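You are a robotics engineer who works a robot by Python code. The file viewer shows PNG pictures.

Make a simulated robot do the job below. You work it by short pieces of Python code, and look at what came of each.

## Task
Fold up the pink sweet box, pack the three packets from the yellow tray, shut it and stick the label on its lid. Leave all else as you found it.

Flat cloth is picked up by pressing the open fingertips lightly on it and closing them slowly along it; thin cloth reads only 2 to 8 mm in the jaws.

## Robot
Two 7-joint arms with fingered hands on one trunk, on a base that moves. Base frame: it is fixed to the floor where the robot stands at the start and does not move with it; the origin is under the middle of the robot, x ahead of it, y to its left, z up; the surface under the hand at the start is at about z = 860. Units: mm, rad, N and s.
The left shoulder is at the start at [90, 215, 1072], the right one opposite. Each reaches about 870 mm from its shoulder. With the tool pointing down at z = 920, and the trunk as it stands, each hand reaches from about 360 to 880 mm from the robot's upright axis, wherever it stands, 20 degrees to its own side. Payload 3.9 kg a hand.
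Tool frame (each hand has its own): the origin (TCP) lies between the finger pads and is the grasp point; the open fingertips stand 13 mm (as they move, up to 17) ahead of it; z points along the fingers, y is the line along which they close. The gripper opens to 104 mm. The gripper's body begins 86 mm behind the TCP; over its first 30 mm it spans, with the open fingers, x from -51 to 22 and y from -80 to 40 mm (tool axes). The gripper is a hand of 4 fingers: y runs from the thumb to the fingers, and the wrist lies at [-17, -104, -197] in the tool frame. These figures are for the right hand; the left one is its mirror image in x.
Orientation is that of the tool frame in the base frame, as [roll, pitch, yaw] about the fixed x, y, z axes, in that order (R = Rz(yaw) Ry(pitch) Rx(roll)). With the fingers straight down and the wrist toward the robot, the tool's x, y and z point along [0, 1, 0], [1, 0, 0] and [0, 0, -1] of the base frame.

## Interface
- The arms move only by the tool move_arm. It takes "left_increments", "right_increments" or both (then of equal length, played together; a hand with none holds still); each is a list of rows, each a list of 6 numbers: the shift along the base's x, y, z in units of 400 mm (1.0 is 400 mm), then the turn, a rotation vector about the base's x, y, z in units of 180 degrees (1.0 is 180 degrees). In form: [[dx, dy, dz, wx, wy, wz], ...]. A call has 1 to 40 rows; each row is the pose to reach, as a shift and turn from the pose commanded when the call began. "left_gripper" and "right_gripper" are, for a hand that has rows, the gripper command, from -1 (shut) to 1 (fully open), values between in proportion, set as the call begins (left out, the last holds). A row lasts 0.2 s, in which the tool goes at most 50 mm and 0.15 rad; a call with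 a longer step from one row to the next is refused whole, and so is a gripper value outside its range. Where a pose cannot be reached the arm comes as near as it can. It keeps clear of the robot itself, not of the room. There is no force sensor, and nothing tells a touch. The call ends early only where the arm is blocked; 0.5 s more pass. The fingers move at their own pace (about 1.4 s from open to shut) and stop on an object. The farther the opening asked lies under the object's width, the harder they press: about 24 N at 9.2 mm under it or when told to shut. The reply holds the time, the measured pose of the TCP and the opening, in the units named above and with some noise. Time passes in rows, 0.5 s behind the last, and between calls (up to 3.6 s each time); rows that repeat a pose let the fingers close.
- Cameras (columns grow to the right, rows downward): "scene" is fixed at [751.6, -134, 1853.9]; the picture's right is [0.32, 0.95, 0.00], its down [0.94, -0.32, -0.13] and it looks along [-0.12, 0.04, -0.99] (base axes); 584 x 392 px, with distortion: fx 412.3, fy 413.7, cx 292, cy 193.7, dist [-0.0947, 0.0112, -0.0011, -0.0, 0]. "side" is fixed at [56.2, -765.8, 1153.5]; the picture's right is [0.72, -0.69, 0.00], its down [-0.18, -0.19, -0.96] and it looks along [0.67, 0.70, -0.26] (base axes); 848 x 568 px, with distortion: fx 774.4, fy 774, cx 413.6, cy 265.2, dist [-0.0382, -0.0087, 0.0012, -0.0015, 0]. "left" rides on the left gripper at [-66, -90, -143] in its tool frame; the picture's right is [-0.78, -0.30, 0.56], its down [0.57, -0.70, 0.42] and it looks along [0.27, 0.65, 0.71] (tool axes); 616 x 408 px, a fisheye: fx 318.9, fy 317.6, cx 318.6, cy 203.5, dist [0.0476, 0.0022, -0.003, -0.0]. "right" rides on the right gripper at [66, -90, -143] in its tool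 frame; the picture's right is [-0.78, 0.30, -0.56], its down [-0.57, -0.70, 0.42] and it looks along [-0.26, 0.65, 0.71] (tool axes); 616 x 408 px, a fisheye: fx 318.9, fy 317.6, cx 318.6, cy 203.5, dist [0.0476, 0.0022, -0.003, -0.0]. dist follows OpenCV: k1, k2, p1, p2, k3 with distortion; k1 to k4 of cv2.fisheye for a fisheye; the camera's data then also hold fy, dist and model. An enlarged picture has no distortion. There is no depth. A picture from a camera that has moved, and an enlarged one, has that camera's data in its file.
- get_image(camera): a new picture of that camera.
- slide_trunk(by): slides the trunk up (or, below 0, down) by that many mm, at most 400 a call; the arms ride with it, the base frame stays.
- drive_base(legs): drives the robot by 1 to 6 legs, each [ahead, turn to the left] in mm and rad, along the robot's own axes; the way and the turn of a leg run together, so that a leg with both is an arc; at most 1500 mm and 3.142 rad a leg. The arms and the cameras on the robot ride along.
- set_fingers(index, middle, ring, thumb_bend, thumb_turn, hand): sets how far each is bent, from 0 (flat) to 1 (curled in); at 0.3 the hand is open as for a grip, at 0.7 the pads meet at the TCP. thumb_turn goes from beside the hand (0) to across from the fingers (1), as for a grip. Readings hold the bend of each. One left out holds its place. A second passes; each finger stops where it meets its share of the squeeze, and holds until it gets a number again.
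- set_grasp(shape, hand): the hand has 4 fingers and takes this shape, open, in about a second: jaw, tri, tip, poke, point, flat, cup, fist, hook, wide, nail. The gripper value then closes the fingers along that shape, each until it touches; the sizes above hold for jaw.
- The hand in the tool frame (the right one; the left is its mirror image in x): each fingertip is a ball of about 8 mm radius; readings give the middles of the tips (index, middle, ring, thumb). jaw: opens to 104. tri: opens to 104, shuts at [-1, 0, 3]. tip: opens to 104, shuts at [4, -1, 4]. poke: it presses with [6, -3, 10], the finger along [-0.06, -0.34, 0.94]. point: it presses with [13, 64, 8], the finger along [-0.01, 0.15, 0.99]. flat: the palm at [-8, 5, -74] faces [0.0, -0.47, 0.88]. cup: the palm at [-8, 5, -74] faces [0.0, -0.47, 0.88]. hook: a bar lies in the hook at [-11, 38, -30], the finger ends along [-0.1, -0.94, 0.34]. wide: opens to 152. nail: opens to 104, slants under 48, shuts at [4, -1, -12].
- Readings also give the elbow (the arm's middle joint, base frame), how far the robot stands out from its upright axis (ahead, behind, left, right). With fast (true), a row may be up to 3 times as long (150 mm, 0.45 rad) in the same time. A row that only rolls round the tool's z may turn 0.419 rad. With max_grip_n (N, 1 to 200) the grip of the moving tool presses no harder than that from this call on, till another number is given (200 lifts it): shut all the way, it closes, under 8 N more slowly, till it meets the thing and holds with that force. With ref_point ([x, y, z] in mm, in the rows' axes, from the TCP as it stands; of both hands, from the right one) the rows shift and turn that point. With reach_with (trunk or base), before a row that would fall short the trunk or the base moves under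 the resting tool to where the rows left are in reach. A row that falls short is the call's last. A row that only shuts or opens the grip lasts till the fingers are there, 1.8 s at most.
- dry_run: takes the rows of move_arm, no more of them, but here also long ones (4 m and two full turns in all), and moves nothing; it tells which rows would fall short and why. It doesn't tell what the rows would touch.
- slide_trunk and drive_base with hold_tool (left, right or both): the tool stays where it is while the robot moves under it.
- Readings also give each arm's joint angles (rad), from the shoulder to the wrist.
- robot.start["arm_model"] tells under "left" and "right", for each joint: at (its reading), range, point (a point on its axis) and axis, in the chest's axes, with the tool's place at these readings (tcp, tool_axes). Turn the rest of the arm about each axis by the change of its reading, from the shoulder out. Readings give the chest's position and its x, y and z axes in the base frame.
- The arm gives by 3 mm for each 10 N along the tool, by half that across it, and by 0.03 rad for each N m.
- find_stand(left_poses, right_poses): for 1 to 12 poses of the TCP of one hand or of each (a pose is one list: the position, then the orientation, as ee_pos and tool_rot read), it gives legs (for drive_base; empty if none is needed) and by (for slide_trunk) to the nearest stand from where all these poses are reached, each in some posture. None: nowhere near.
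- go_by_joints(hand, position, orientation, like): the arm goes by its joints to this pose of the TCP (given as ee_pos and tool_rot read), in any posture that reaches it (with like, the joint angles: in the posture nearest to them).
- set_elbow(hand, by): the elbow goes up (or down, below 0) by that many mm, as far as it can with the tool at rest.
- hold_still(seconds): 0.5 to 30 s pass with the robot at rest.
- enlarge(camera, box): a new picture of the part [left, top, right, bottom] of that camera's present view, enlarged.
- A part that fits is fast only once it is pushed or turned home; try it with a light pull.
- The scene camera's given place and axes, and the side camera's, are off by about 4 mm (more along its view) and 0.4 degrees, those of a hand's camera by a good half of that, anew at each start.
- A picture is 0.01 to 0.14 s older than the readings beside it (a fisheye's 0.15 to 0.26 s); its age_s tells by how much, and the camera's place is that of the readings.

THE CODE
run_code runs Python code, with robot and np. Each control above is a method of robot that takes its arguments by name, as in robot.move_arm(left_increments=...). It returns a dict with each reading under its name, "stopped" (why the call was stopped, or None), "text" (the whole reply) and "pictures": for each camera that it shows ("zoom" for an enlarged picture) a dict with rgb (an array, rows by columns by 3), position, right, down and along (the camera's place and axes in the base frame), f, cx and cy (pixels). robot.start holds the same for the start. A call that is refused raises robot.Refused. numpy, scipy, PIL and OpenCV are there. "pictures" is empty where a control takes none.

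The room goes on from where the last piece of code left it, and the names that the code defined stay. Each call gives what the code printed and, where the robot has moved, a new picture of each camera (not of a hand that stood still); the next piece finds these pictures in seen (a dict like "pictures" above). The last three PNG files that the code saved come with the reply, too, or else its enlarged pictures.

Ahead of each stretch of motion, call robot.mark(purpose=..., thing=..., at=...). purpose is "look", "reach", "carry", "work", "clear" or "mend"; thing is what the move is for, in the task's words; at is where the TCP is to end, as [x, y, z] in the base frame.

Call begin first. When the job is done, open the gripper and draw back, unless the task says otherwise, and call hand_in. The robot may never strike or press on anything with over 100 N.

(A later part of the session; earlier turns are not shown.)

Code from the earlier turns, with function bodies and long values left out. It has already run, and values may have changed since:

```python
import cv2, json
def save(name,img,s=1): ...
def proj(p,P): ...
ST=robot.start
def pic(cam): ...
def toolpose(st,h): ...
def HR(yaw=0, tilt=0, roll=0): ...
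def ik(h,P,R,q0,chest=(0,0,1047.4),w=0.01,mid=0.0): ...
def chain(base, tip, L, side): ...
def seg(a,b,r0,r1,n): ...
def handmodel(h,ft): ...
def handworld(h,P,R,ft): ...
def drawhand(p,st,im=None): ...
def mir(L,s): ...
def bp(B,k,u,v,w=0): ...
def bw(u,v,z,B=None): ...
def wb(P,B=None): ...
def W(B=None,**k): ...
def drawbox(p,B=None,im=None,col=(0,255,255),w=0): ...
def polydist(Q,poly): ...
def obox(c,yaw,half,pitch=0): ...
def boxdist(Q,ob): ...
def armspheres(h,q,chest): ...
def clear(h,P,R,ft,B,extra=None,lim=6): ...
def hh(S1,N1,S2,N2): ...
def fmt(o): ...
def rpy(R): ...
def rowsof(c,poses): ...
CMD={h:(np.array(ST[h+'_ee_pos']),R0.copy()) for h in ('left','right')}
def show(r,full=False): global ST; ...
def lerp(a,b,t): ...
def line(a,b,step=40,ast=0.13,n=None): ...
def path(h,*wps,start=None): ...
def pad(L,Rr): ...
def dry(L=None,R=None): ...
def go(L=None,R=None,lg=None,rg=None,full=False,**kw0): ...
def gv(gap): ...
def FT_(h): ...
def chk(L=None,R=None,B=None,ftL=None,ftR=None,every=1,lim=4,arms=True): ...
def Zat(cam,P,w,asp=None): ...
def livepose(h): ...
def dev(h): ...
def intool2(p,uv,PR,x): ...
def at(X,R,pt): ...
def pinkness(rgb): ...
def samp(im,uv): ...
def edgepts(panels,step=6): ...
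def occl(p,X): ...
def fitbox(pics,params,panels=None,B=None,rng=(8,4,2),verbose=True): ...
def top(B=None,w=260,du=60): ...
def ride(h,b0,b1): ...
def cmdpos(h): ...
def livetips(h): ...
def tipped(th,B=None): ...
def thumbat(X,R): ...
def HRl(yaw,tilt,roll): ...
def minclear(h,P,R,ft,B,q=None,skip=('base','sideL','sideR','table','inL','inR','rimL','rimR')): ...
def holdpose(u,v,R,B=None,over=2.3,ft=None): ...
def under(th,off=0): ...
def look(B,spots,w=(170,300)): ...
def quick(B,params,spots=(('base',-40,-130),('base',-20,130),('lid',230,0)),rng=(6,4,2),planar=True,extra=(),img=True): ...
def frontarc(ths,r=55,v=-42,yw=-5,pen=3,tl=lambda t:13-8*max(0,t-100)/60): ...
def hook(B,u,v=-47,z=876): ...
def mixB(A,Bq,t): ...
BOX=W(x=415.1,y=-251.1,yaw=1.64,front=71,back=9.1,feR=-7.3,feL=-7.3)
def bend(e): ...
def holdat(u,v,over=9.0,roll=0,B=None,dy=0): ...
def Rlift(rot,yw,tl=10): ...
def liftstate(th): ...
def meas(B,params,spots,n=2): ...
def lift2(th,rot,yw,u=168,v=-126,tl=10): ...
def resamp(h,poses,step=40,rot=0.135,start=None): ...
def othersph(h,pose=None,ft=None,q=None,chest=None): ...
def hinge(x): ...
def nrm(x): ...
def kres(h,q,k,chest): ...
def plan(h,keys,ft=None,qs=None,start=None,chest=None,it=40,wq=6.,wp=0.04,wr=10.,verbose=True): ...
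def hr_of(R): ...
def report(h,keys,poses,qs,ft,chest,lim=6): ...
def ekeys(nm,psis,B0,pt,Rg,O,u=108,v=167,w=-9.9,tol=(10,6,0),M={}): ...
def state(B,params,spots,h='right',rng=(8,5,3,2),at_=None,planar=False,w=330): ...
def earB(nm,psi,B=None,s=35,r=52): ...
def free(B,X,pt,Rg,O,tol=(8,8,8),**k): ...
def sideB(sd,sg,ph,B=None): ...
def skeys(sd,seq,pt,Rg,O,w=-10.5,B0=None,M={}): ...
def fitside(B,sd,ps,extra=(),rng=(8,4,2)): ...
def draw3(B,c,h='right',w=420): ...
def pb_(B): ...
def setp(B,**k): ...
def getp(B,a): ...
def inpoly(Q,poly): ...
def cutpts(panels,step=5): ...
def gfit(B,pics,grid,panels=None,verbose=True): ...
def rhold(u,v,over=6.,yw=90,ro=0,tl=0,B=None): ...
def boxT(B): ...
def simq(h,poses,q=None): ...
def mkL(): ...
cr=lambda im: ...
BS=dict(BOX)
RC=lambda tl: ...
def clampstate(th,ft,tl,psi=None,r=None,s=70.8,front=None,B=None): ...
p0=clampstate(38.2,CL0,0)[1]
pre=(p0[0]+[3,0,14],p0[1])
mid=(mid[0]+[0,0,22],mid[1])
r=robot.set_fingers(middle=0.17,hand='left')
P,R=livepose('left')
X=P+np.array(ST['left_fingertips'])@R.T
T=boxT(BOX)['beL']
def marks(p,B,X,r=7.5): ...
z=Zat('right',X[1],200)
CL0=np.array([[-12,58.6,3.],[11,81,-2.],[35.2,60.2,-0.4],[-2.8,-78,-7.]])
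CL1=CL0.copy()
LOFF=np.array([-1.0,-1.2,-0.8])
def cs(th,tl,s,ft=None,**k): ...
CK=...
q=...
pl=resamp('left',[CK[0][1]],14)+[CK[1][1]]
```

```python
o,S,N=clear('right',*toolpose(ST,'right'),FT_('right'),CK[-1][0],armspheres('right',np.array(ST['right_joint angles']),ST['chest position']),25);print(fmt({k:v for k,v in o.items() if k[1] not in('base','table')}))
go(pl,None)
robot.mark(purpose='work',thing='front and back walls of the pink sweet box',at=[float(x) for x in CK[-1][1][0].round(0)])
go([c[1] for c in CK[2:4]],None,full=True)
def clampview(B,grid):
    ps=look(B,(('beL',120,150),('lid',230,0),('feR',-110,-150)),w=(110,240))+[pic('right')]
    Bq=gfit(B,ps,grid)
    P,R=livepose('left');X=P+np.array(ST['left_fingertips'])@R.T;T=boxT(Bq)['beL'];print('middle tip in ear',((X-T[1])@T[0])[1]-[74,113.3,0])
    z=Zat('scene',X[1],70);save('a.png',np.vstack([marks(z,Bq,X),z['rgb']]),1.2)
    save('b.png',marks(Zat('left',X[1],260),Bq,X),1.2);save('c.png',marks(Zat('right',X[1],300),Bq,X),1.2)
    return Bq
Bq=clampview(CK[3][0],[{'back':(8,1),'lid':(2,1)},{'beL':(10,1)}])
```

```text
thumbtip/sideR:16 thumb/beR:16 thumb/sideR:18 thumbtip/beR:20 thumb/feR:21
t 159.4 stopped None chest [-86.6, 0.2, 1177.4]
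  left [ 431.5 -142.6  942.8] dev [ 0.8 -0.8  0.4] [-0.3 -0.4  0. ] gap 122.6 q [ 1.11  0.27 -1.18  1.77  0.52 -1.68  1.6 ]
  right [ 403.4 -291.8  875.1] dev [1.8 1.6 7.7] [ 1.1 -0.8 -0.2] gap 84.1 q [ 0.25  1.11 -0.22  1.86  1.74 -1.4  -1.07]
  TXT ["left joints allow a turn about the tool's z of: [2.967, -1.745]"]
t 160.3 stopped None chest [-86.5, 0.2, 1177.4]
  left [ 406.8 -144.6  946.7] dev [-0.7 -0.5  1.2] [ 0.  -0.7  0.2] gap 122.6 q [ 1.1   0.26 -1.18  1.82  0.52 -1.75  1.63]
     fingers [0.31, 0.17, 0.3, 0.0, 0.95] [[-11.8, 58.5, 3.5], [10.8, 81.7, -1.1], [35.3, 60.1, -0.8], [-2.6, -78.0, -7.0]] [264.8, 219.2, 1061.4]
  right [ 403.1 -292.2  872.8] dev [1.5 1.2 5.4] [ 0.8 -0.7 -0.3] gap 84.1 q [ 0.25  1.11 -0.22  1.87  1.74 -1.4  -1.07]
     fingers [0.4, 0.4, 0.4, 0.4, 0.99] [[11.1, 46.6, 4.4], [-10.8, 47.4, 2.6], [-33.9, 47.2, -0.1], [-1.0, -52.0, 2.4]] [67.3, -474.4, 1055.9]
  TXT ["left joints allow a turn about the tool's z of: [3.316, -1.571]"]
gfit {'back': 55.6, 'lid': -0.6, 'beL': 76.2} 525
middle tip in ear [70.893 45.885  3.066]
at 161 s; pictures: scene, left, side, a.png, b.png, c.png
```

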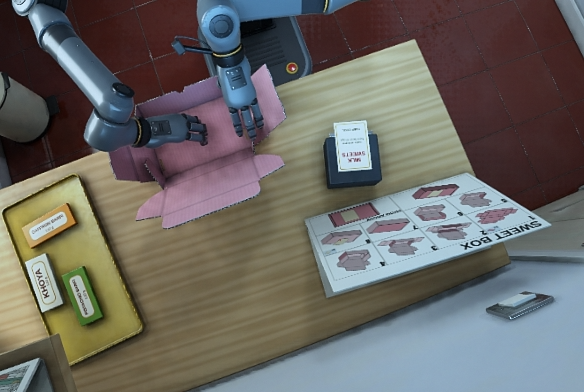

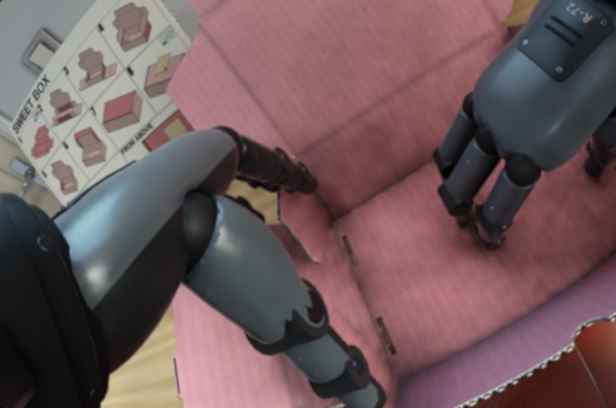

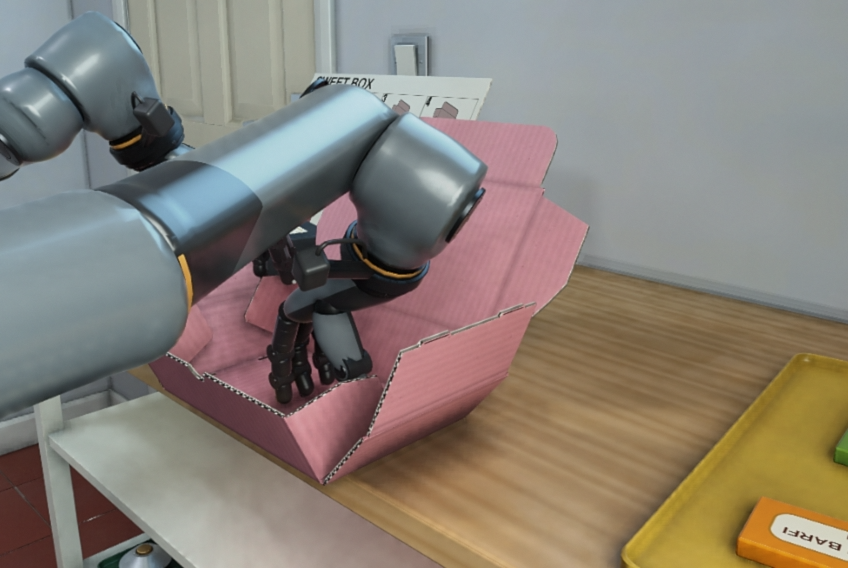

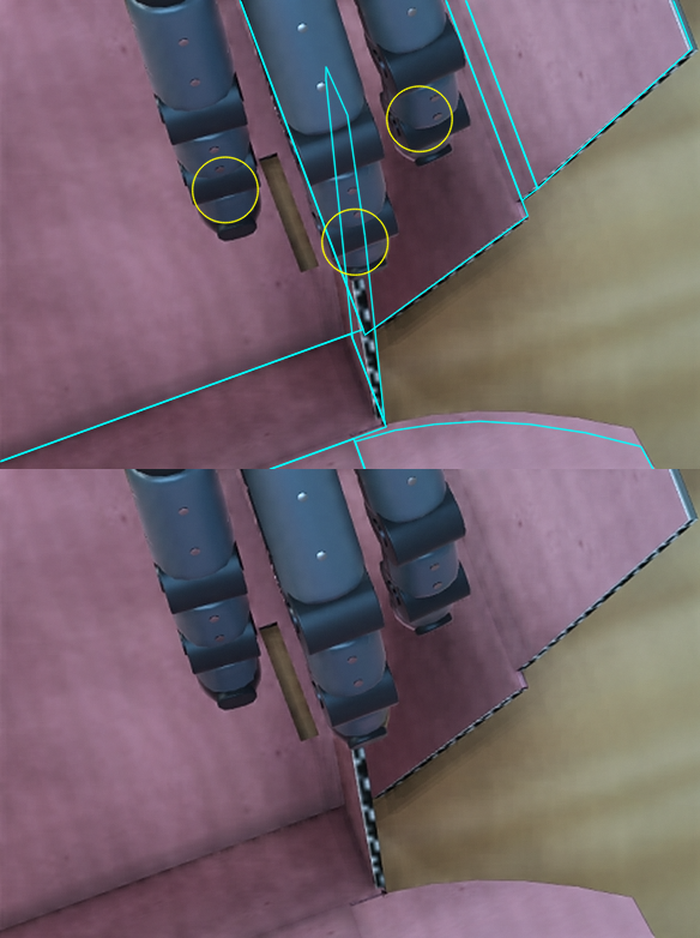

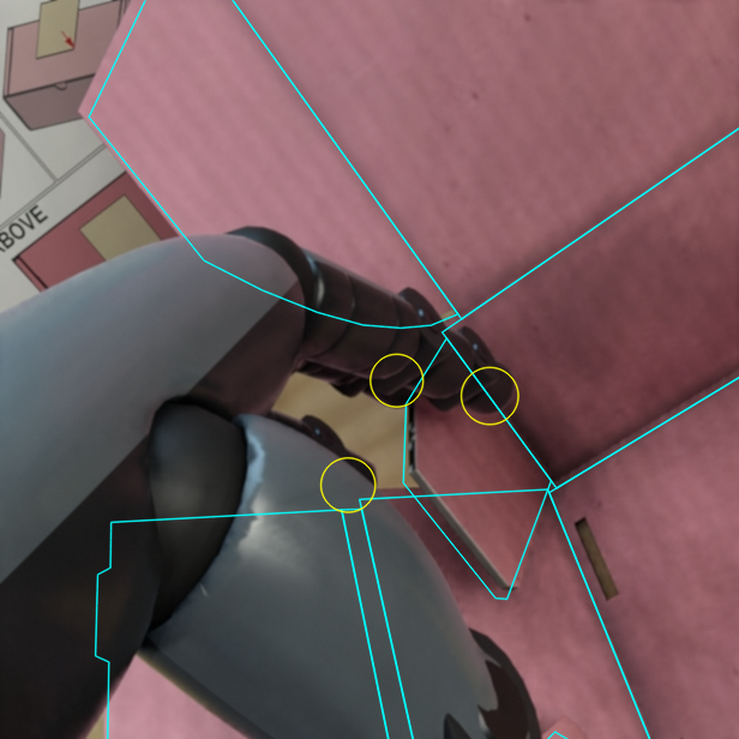

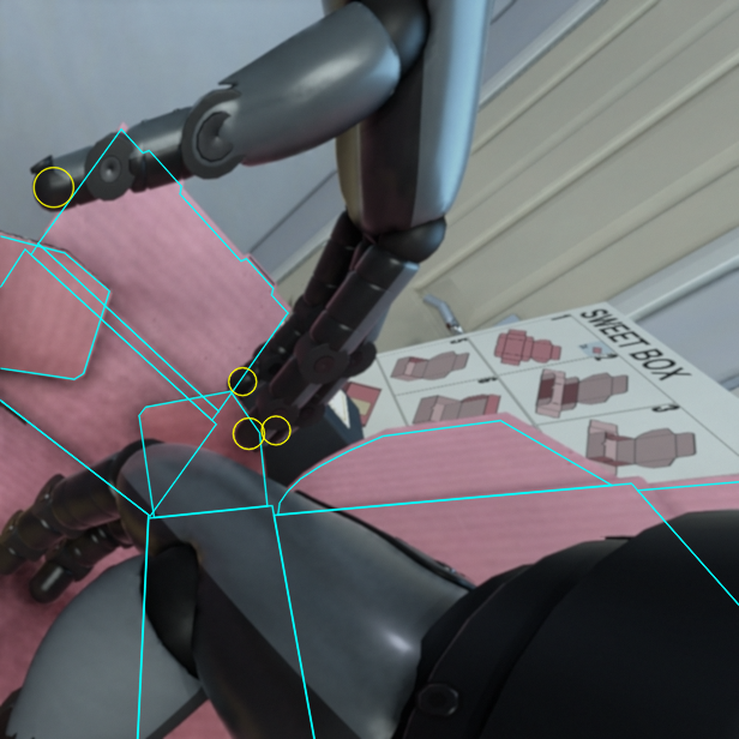

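```python
CK=[cs(63,-3,69.4),cs(70,-3,69.2),cs(77,-2,69),cs(83,1,69)]
go([c[1] for c in CK],None,full=True)
Bq=clampview(W(CK[-1][0],back=85,lid=0),[{'back':(8,1),'lid':(3,1)},{'beL':(10,1)},{'sideL':(8,1)},{'sideR':(8,1)},{'front':(5,1)}])
```

```text
t 161.9 stopped None chest [-88.6, 0.3, 1176.8]
  left [ 368.5 -152.   934.9] dev [-2.6  0.1  3.3] [-0.2 -1.3  0.2] gap 122.6 q [ 1.07  0.23 -1.27  1.91  0.4  -1.8   1.73]
     fingers [0.31, 0.18, 0.3, 0.0, 0.95] [[-11.8, 58.5, 3.5], [10.9, 79.7, -0.2], [35.3, 60.1, -0.8], [-2.6, -78.0, -7.0]] [256.0, 212.5, 1046.4]
  right [ 403.  -292.4  873. ] dev [1.4 1.  5.6] [ 0.8 -0.8 -0.3] gap 84.0 q [ 0.25  1.11 -0.22  1.87  1.74 -1.4  -1.07]
     fingers [0.4, 0.4, 0.4, 0.4, 0.99] [[11.1, 46.6, 4.4], [-10.8, 47.4, 2.6], [-33.9, 47.2, -0.1], [-0.1, -51.1, 1.2]] [67.3, -474.4, 1055.9]
  TXT ["left joints allow a turn about the tool's z of: [4.538, -1.222]"]
gfit {'back': 81.8, 'lid': -4.1, 'beL': 88.7, 'sideL': 48.2, 'sideR': 49.5, 'front': 63.7} 718
middle tip in ear [68.077 46.025 -0.578]
at 163 s; pictures: scene, left, side, a.png, b.png, c.png
```

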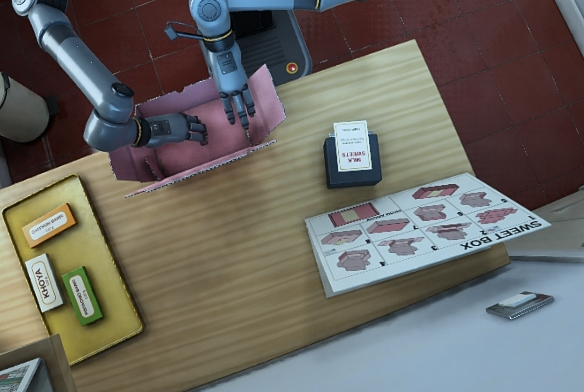

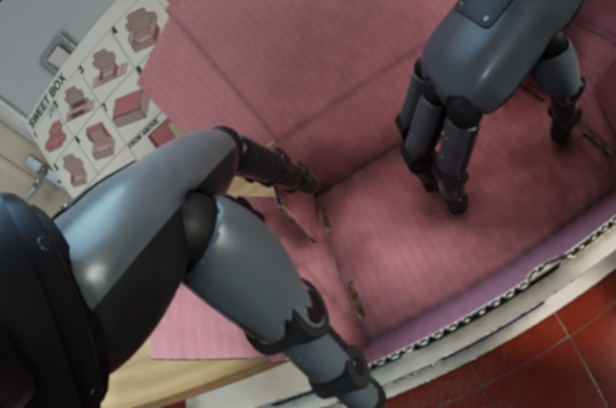

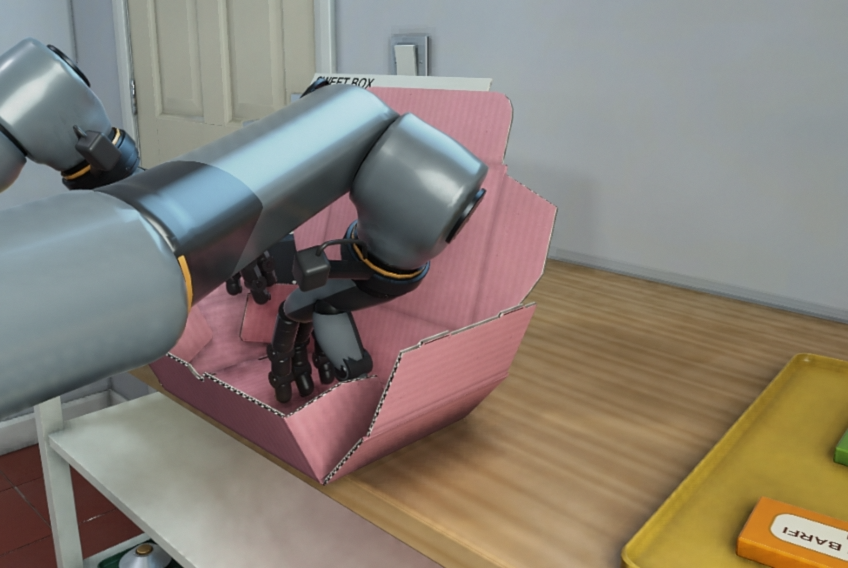

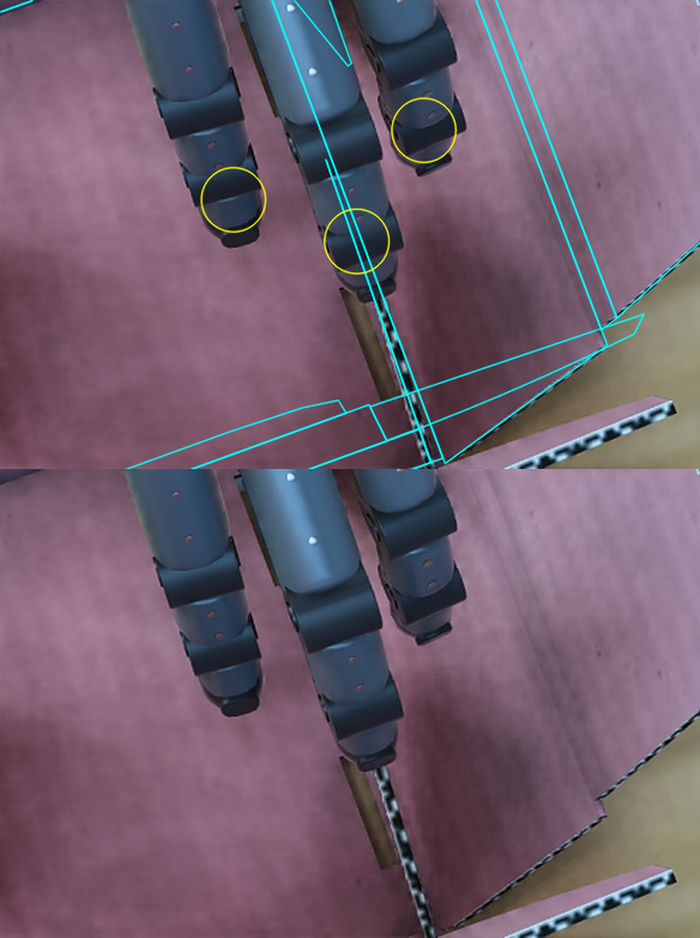

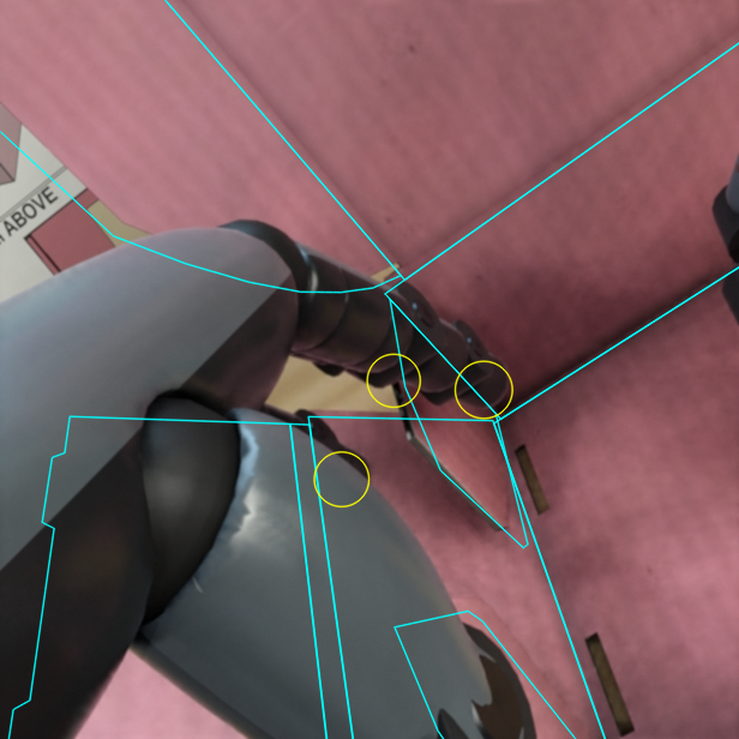

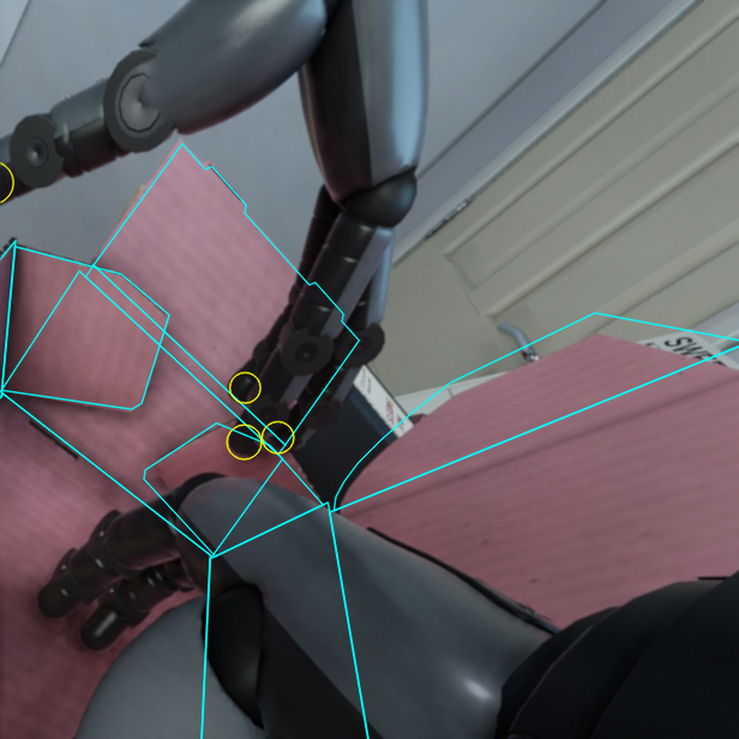

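```python
Bq=clampview(W(Bq,back=75,lid=0,beL=86),[{'back':(5,.5)},{'lid':(2,.5)},{'beL':(6,1)},{'beR':(9,1.5)},{'x':(2,1),'y':(2,1)}])
```

```text
gfit {'back': 75.4, 'lid': 0.0, 'beL': 86.9, 'beR': 93.4, 'x': 414.2, 'y': -251.4} 704
middle tip in ear [62.526 53.312  1.232]
at 163 s; pictures: a.png, b.png, c.png
```

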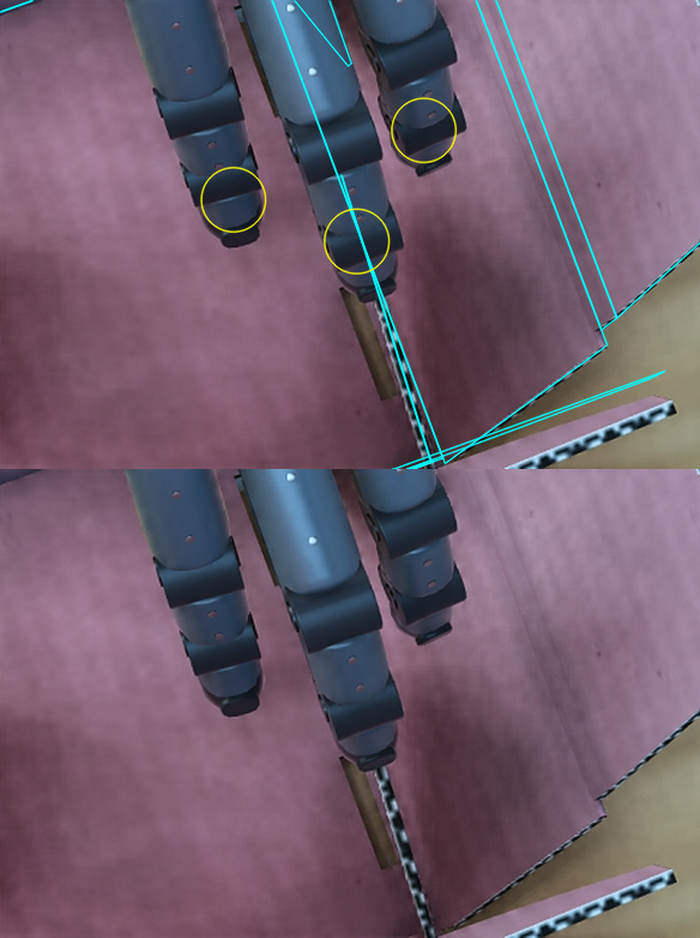

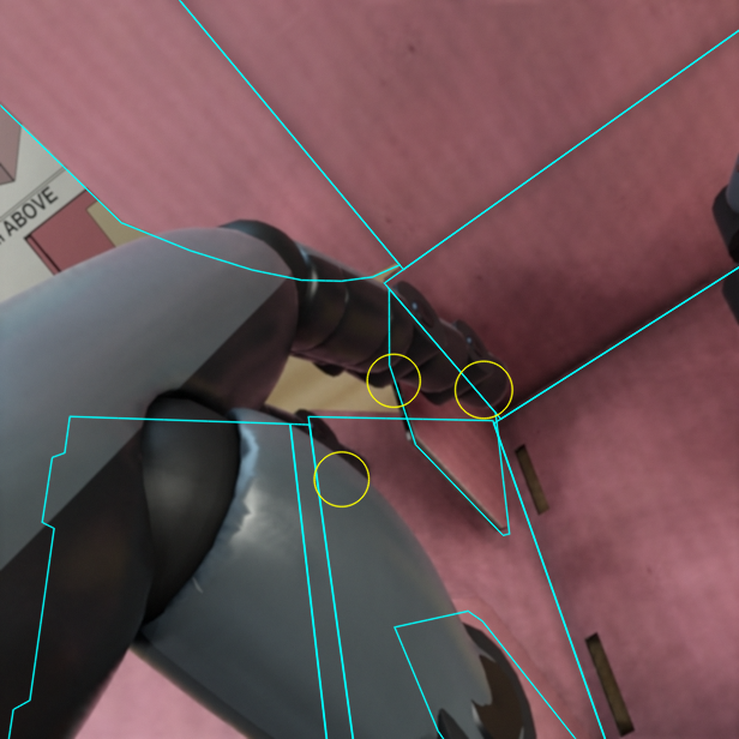

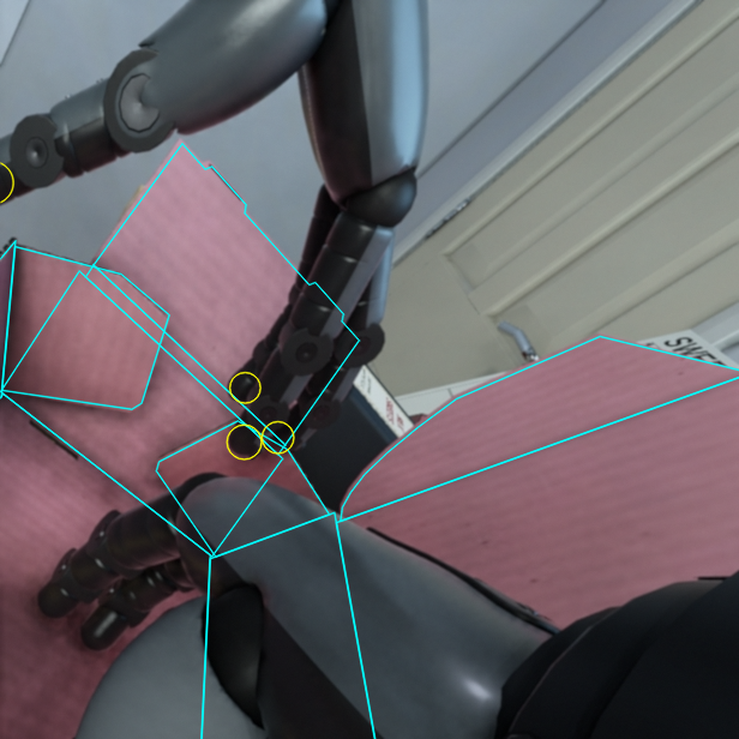

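```python
CK=[cs(79,2,61.3,r=49.5,psi=87.5),cs(84,4,60.6,r=49,psi=88.5),cs(88,6,60,r=48.5,psi=89.5),cs(91.5,8,59.5,r=48.5,psi=90)]
for B,p in CK: print(p[0].round(0),wb(p[0]+p[1]@CL0[3]).round(0),fmt(clear('left',*p,CL0,B,None,10)[0]))
go([c[1] for c in CK],None,full=True)
Bq=clampview(W(Bq,back=88,lid=0,beL=89,beR=92),[{'back':(7,.5)},{'lid':(2,.5)},{'beL':(6,1)},{'sideL':(6,1)},{'sideR':(6,1)},{'front':(4,1)}])
```

```text
[ 367. -152.  926.] [-123.   97.  931.] middletip/beL:-8 middle/beL:-4
[ 362. -153.  919.] [-128.   96.  921.] middletip/beL:-8 middle/beL:-4 thumb/front:9
[ 358. -153.  913.] [-132.   95.  912.] middletip/beL:-8 middle/beL:-5 thumb/front:7
[ 355. -154.  906.] [-135.   95.  903.] middletip/beL:-8 middle/beL:-5 thumb/front:7
t 163.9 stopped None chest [-88.9, 0.6, 1177.1]
  left [ 353.9 -154.9  910.9] dev [-0.9 -0.9  4.5] [-0.1 -2.   0.1] gap 122.6 q [ 1.06  0.23 -1.43  1.93  0.23 -1.8   1.83]
     fingers [0.31, 0.17, 0.3, 0.0, 0.95] [[-11.8, 58.5, 3.5], [11.0, 82.6, -3.5], [35.3, 60.1, -0.8], [-2.6, -78.0, -7.0]] [257.3, 211.1, 1041.2]
  right [ 403.6 -291.   875.2] dev [2.  2.4 7.8] [ 0.9 -1.  -0.6] gap 83.7 q [ 0.25  1.11 -0.22  1.86  1.74 -1.39 -1.07]
     fingers [0.4, 0.4, 0.4, 0.4, 0.98] [[10.0, 45.1, 3.9], [-10.9, 46.2, 5.2], [-33.9, 47.2, -0.1], [-0.3, -51.8, 1.8]] [69.8, -474.0, 1057.3]
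  TXT ["left joints allow a turn about the tool's z of: [1.745, -0.349]"]
gfit {'back': 92.1, 'lid': -0.4, 'beL': 90.6, 'sideL': 48.0, 'sideR': 49.5, 'front': 63.8} 691
middle tip in ear [69.791 50.408  0.866]
at 164 s; pictures: scene, left, side, a.png, b.png, c.png
```

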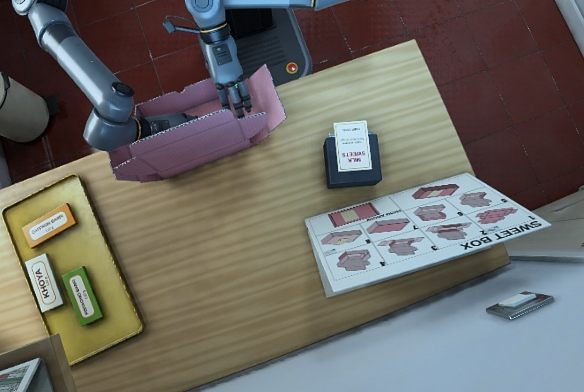

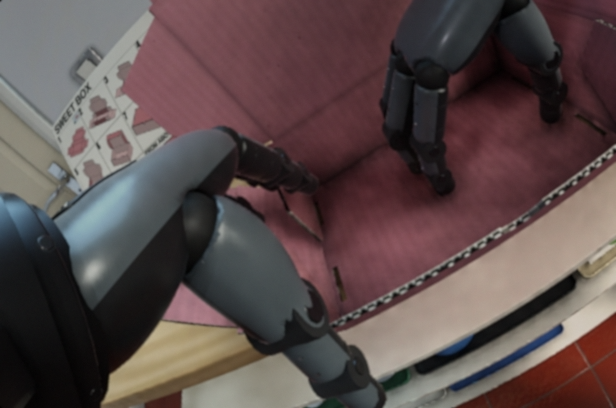

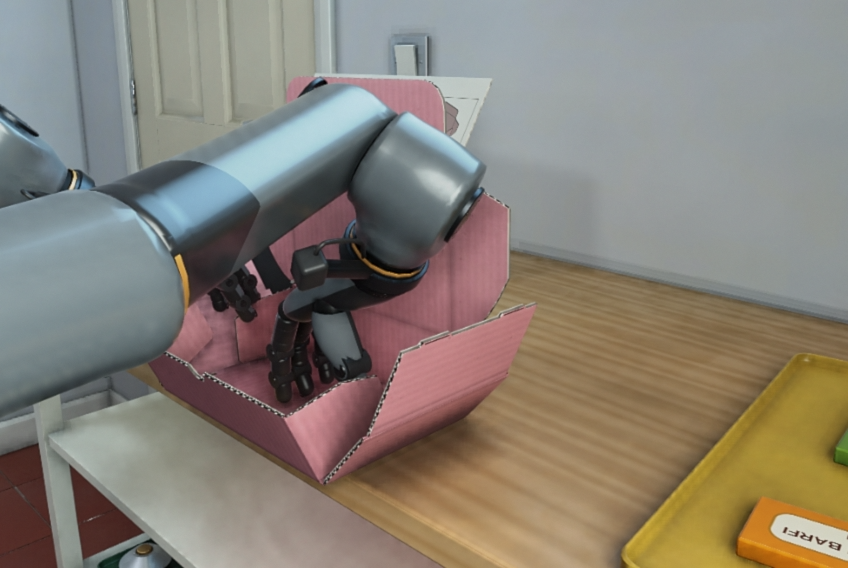

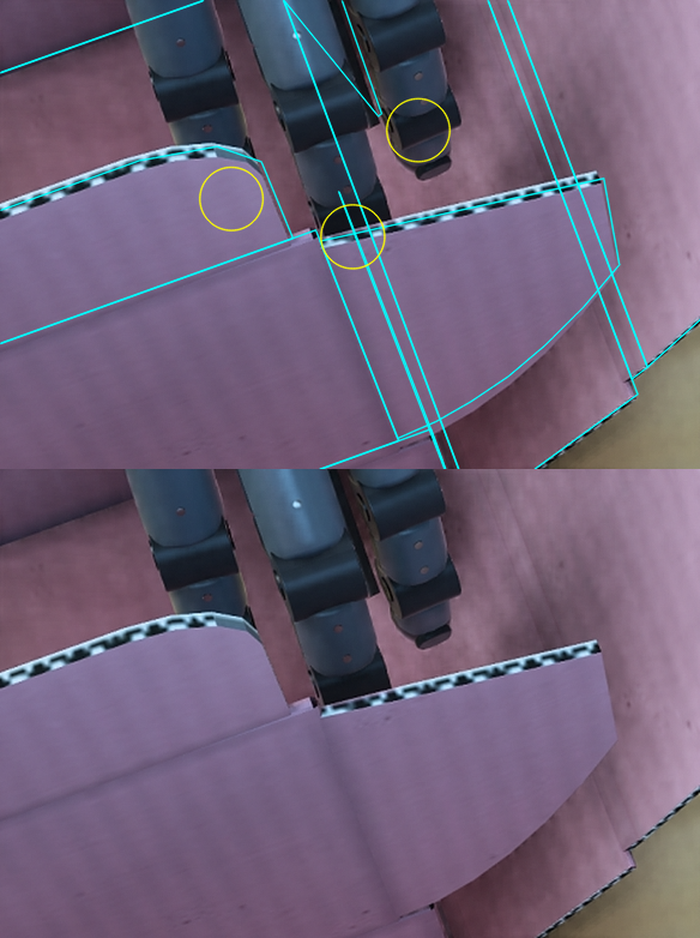

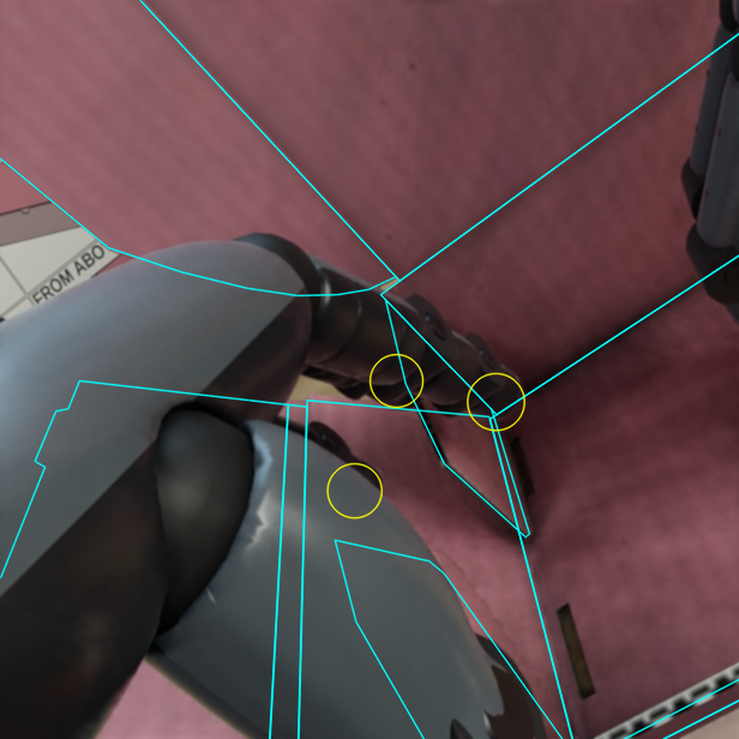

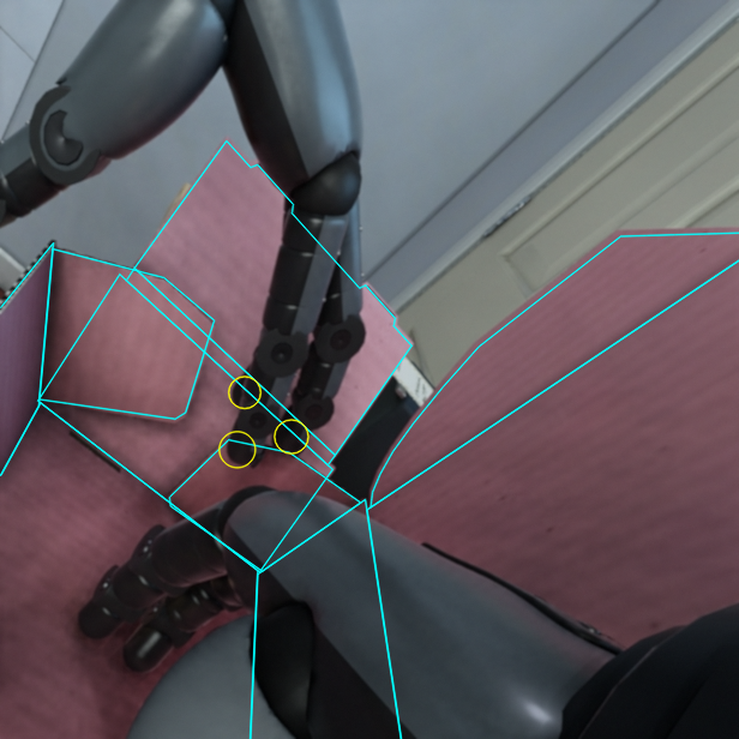

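```python
BOX.update(back=92,lid=-0.3,beL=90.5,beR=90.5,sideL=48,sideR=49.5,front=63.8)
P,R=livepose('left');P2,R2=toolpose(ST,'left')
for b in (0,.3,.41,.5,.55,.6,.65):
    t=np.array([np.interp(b,[0,.3],[-2.6,-0.3]),np.interp(b,[0,.3,.41,.7],[-78,-60,-47.4,-9]),np.interp(b,[0,.3,.41,.55,.7],[-7,1,3,4,3])]);print(b,wb(P+R@t).round(1),wb(P2+R2@t).round(1))
```

```text
0 [-137.4   94.1  905.8] [-135.7   93.7  904.5]
0.3 [-118.3   96.4  900.9] [-116.6   96.   899.5]
0.41 [-105.6   96.6  901.1] [-103.9   96.2  899.8]
0.5 [-93.7  96.9 902.6] [-92.   96.5 901.2]
0.55 [-87.1  97.  903.4] [-85.5  96.6 902. ]
0.6 [-80.7  97.2 904.9] [-79.   96.9 903.5]
0.65 [-74.2  97.5 906.3] [-72.5  97.1 904.9]
at 164 s; pictures: none, as the robot has not moved
```

```python
r=robot.set_fingers(thumb_bend=0.56,hand='left');show(r,True)
```

```text
t 165.2 stopped None chest [-88.6, 0.7, 1177.1]
  left [ 353.4 -155.2  911.3] dev [-1.4 -1.2  4.9] [ 0.  -1.9  0. ] gap 98.2 q [ 1.06  0.23 -1.43  1.93  0.23 -1.8   1.83]
     fingers [0.31, 0.16, 0.3, 0.38, 1.0] [[-11.8, 58.5, 3.5], [10.6, 82.9, -3.2], [35.3, 60.1, -0.8], [6.2, -52.8, 1.9]] [257.3, 211.1, 1041.2]
  right [ 403.7 -290.8  875.2] dev [2.1 2.6 7.8] [ 1.2 -0.8 -0.2] gap 83.3 q [ 0.25  1.11 -0.22  1.86  1.74 -1.4  -1.07]
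     fingers [0.4, 0.4, 0.4, 0.4, 0.99] [[10.0, 45.1, 3.9], [-10.9, 46.2, 5.2], [-33.9, 47.2, -0.1], [-0.3, -51.8, 1.8]] [68.4, -477.4, 1056.8]
at 165 s; pictures: scene, left, side
```

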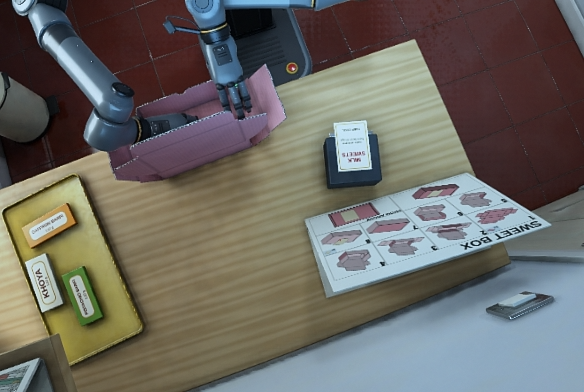

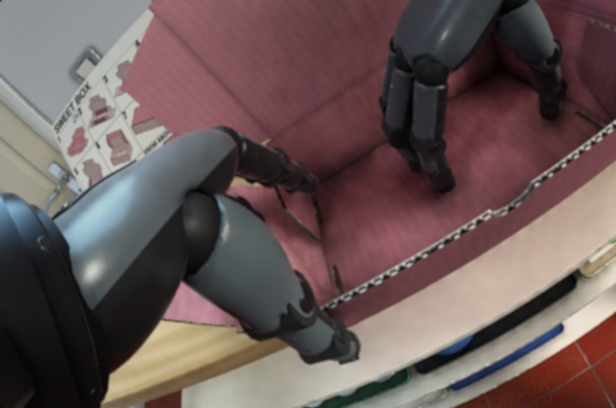

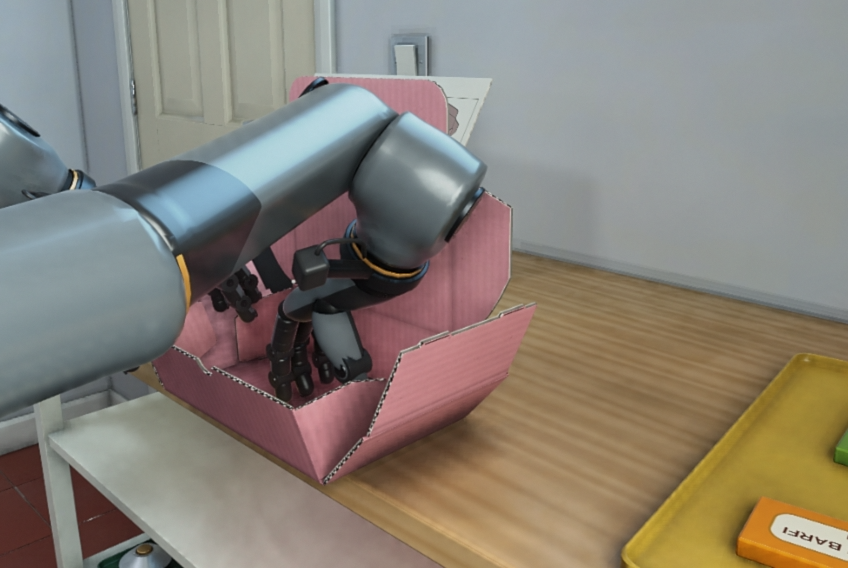

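```python
r=robot.hold_still(seconds=1.2);show(r,True)
def walls(B,grid,h='left'):
    ps=look(B,(('feR',-110,-150),('lid',230,0),('front',-120,60)),w=(130,260))+[pic('right'),pic('left')]
    Bq=gfit(B,ps,grid);return Bq
Bq=walls(W(front=86,feL=88,feR=88),[{'front':(10,1)},{'back':(4,.5)},{'sideR':(6,1)},{'feR':(6,1)}])
draw3(Bq,bw(0,0,900),'left',w=520)
```

```text
t 166.4 stopped None chest [-88.7, 0.7, 1177.1]
  left [ 352.4 -155.5  911.1] dev [-2.4 -1.5  4.7] [ 0.  -1.9  0. ] gap 80.9 q [ 1.06  0.23 -1.43  1.93  0.23 -1.8   1.83]
     fingers [0.31, 0.16, 0.3, 0.53, 1.0] [[-11.8, 58.5, 3.5], [10.6, 82.9, -3.2], [35.3, 60.1, -0.8], [0.8, -35.4, 4.1]] [257.3, 211.1, 1041.2]
  right [ 403.7 -290.8  874.9] dev [2.1 2.6 7.5] [ 1.1 -0.8 -0.2] gap 83.6 q [ 0.26  1.11 -0.22  1.86  1.74 -1.4  -1.07]
     fingers [0.4, 0.4, 0.4, 0.4, 0.99] [[10.0, 45.1, 3.9], [-11.3, 46.4, 3.7], [-33.9, 47.2, -0.1], [-0.3, -51.8, 1.8]] [68.4, -477.4, 1056.8]
gfit {'front': 77.2, 'back': 92.0, 'sideR': 49.5, 'feR': 88.7} 1002
at 166 s; pictures: scene, left, side, a.png, b.png, c.png
```

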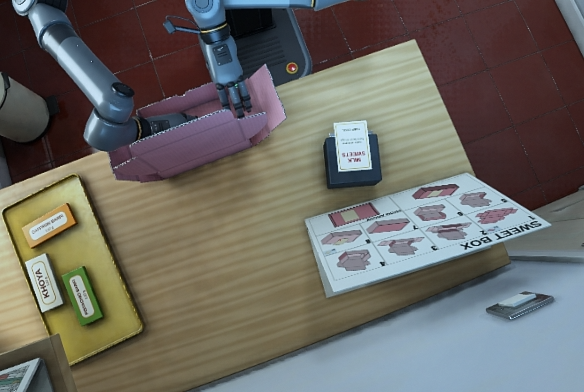

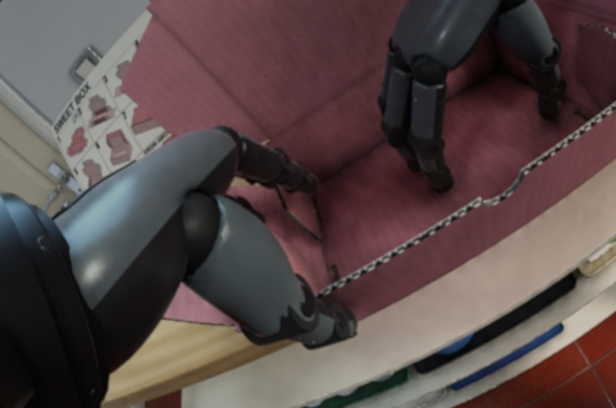

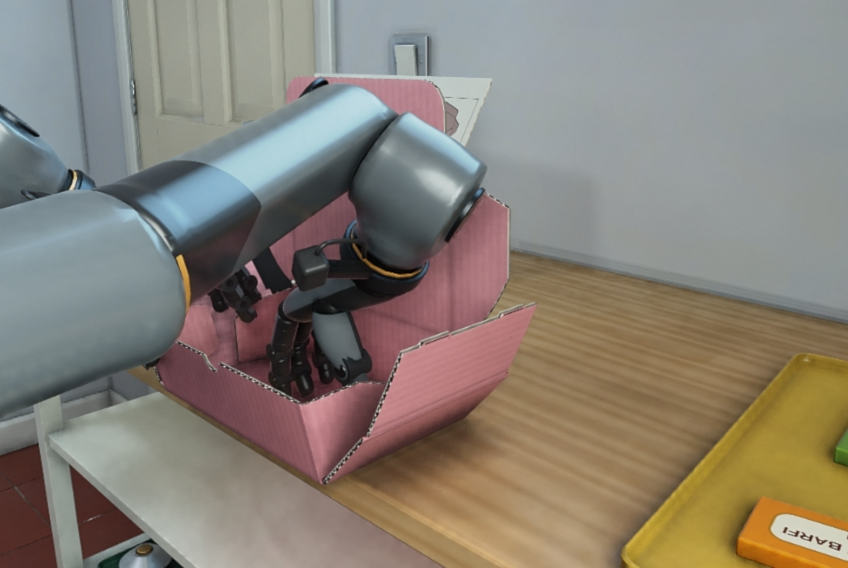

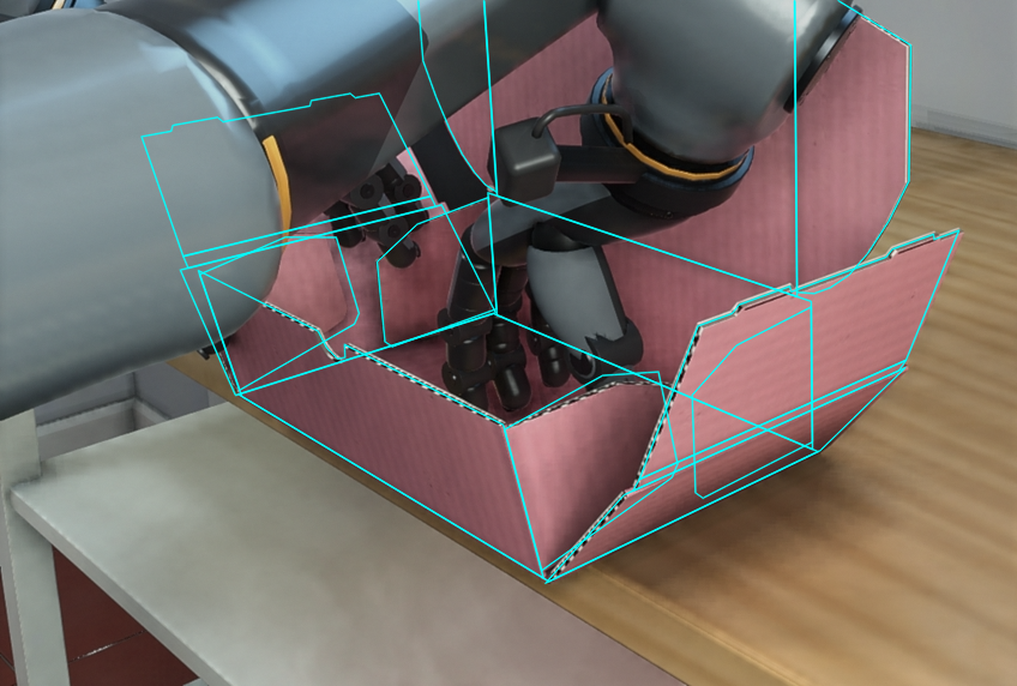

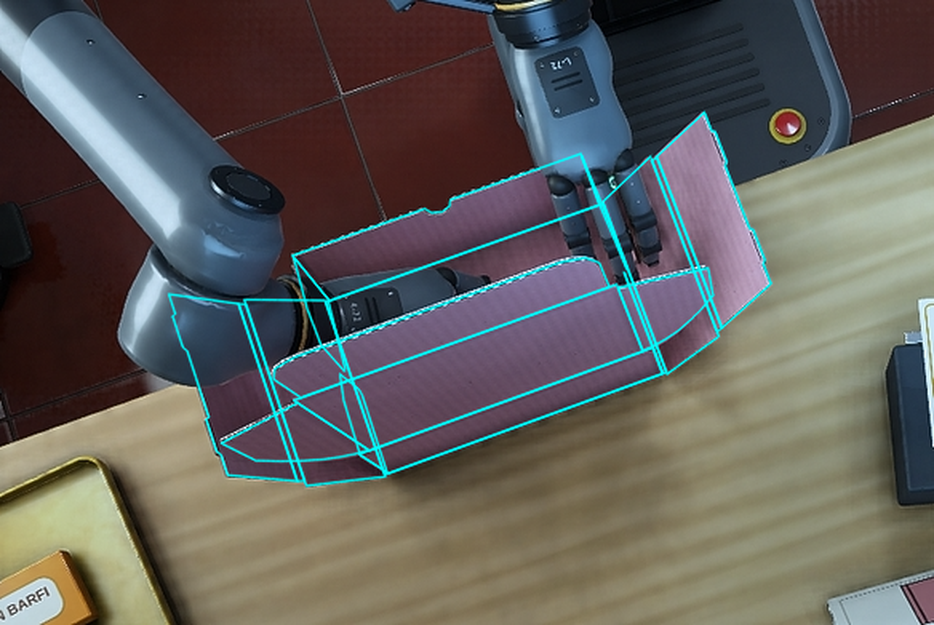

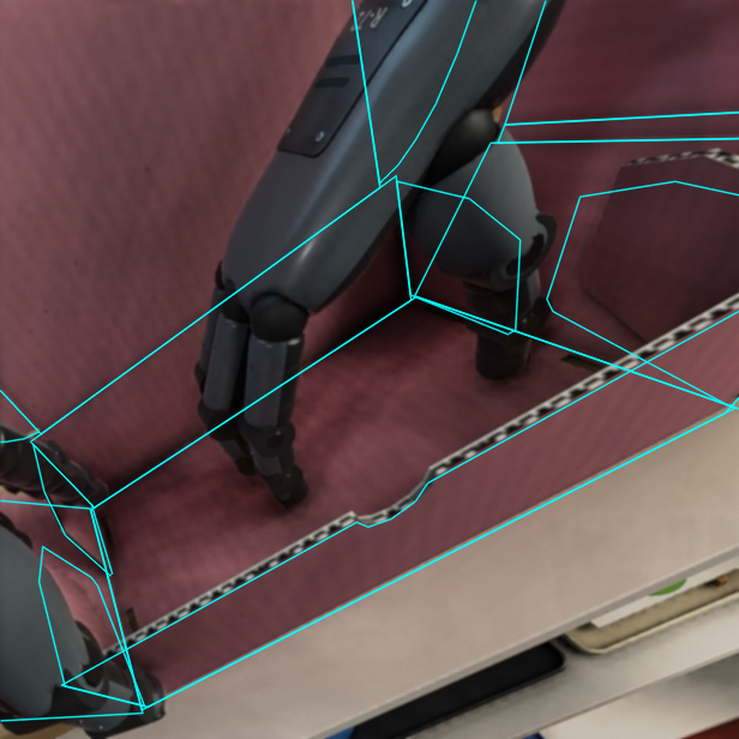

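```python
r=robot.set_fingers(thumb_bend=0.645,hand='left');show(r,True)
Bq=walls(W(front=86,feL=88,feR=86),[{'front':(9,1)},{'back':(4,.5)},{'sideR':(6,1)},{'feR':(9,1.5)}])
draw3(Bq,bw(0,0,900),'left',w=520)
```

```text
t 167.8 stopped None chest [-88.5, 0.8, 1177.1]
  left [ 352.3 -155.6  910.8] dev [-2.5 -1.6  4.4] [ 0.  -1.6 -0.1] gap 68.1 q [ 1.06  0.23 -1.42  1.93  0.24 -1.8   1.83]
     fingers [0.31, 0.16, 0.3, 0.68, 1.0] [[-11.8, 58.5, 3.5], [10.7, 83.9, -3.4], [35.3, 60.1, -0.8], [1.8, -23.1, 4.5]] [251.3, 214.0, 1042.0]
  right [ 404.1 -290.5  875.1] dev [2.5 2.9 7.7] [ 1.1 -0.8 -0.3] gap 83.7 q [ 0.26  1.11 -0.22  1.86  1.74 -1.4  -1.07]
     fingers [0.4, 0.4, 0.4, 0.4, 0.99] [[10.0, 45.1, 3.9], [-11.3, 46.4, 3.7], [-33.9, 47.2, -0.1], [-0.3, -51.8, 1.8]] [68.4, -477.4, 1056.8]
gfit {'front': 92.8, 'back': 91.9, 'sideR': 49.5, 'feR': 89.4} 969
at 168 s; pictures: scene, left, side, a.png, b.png, c.png
```

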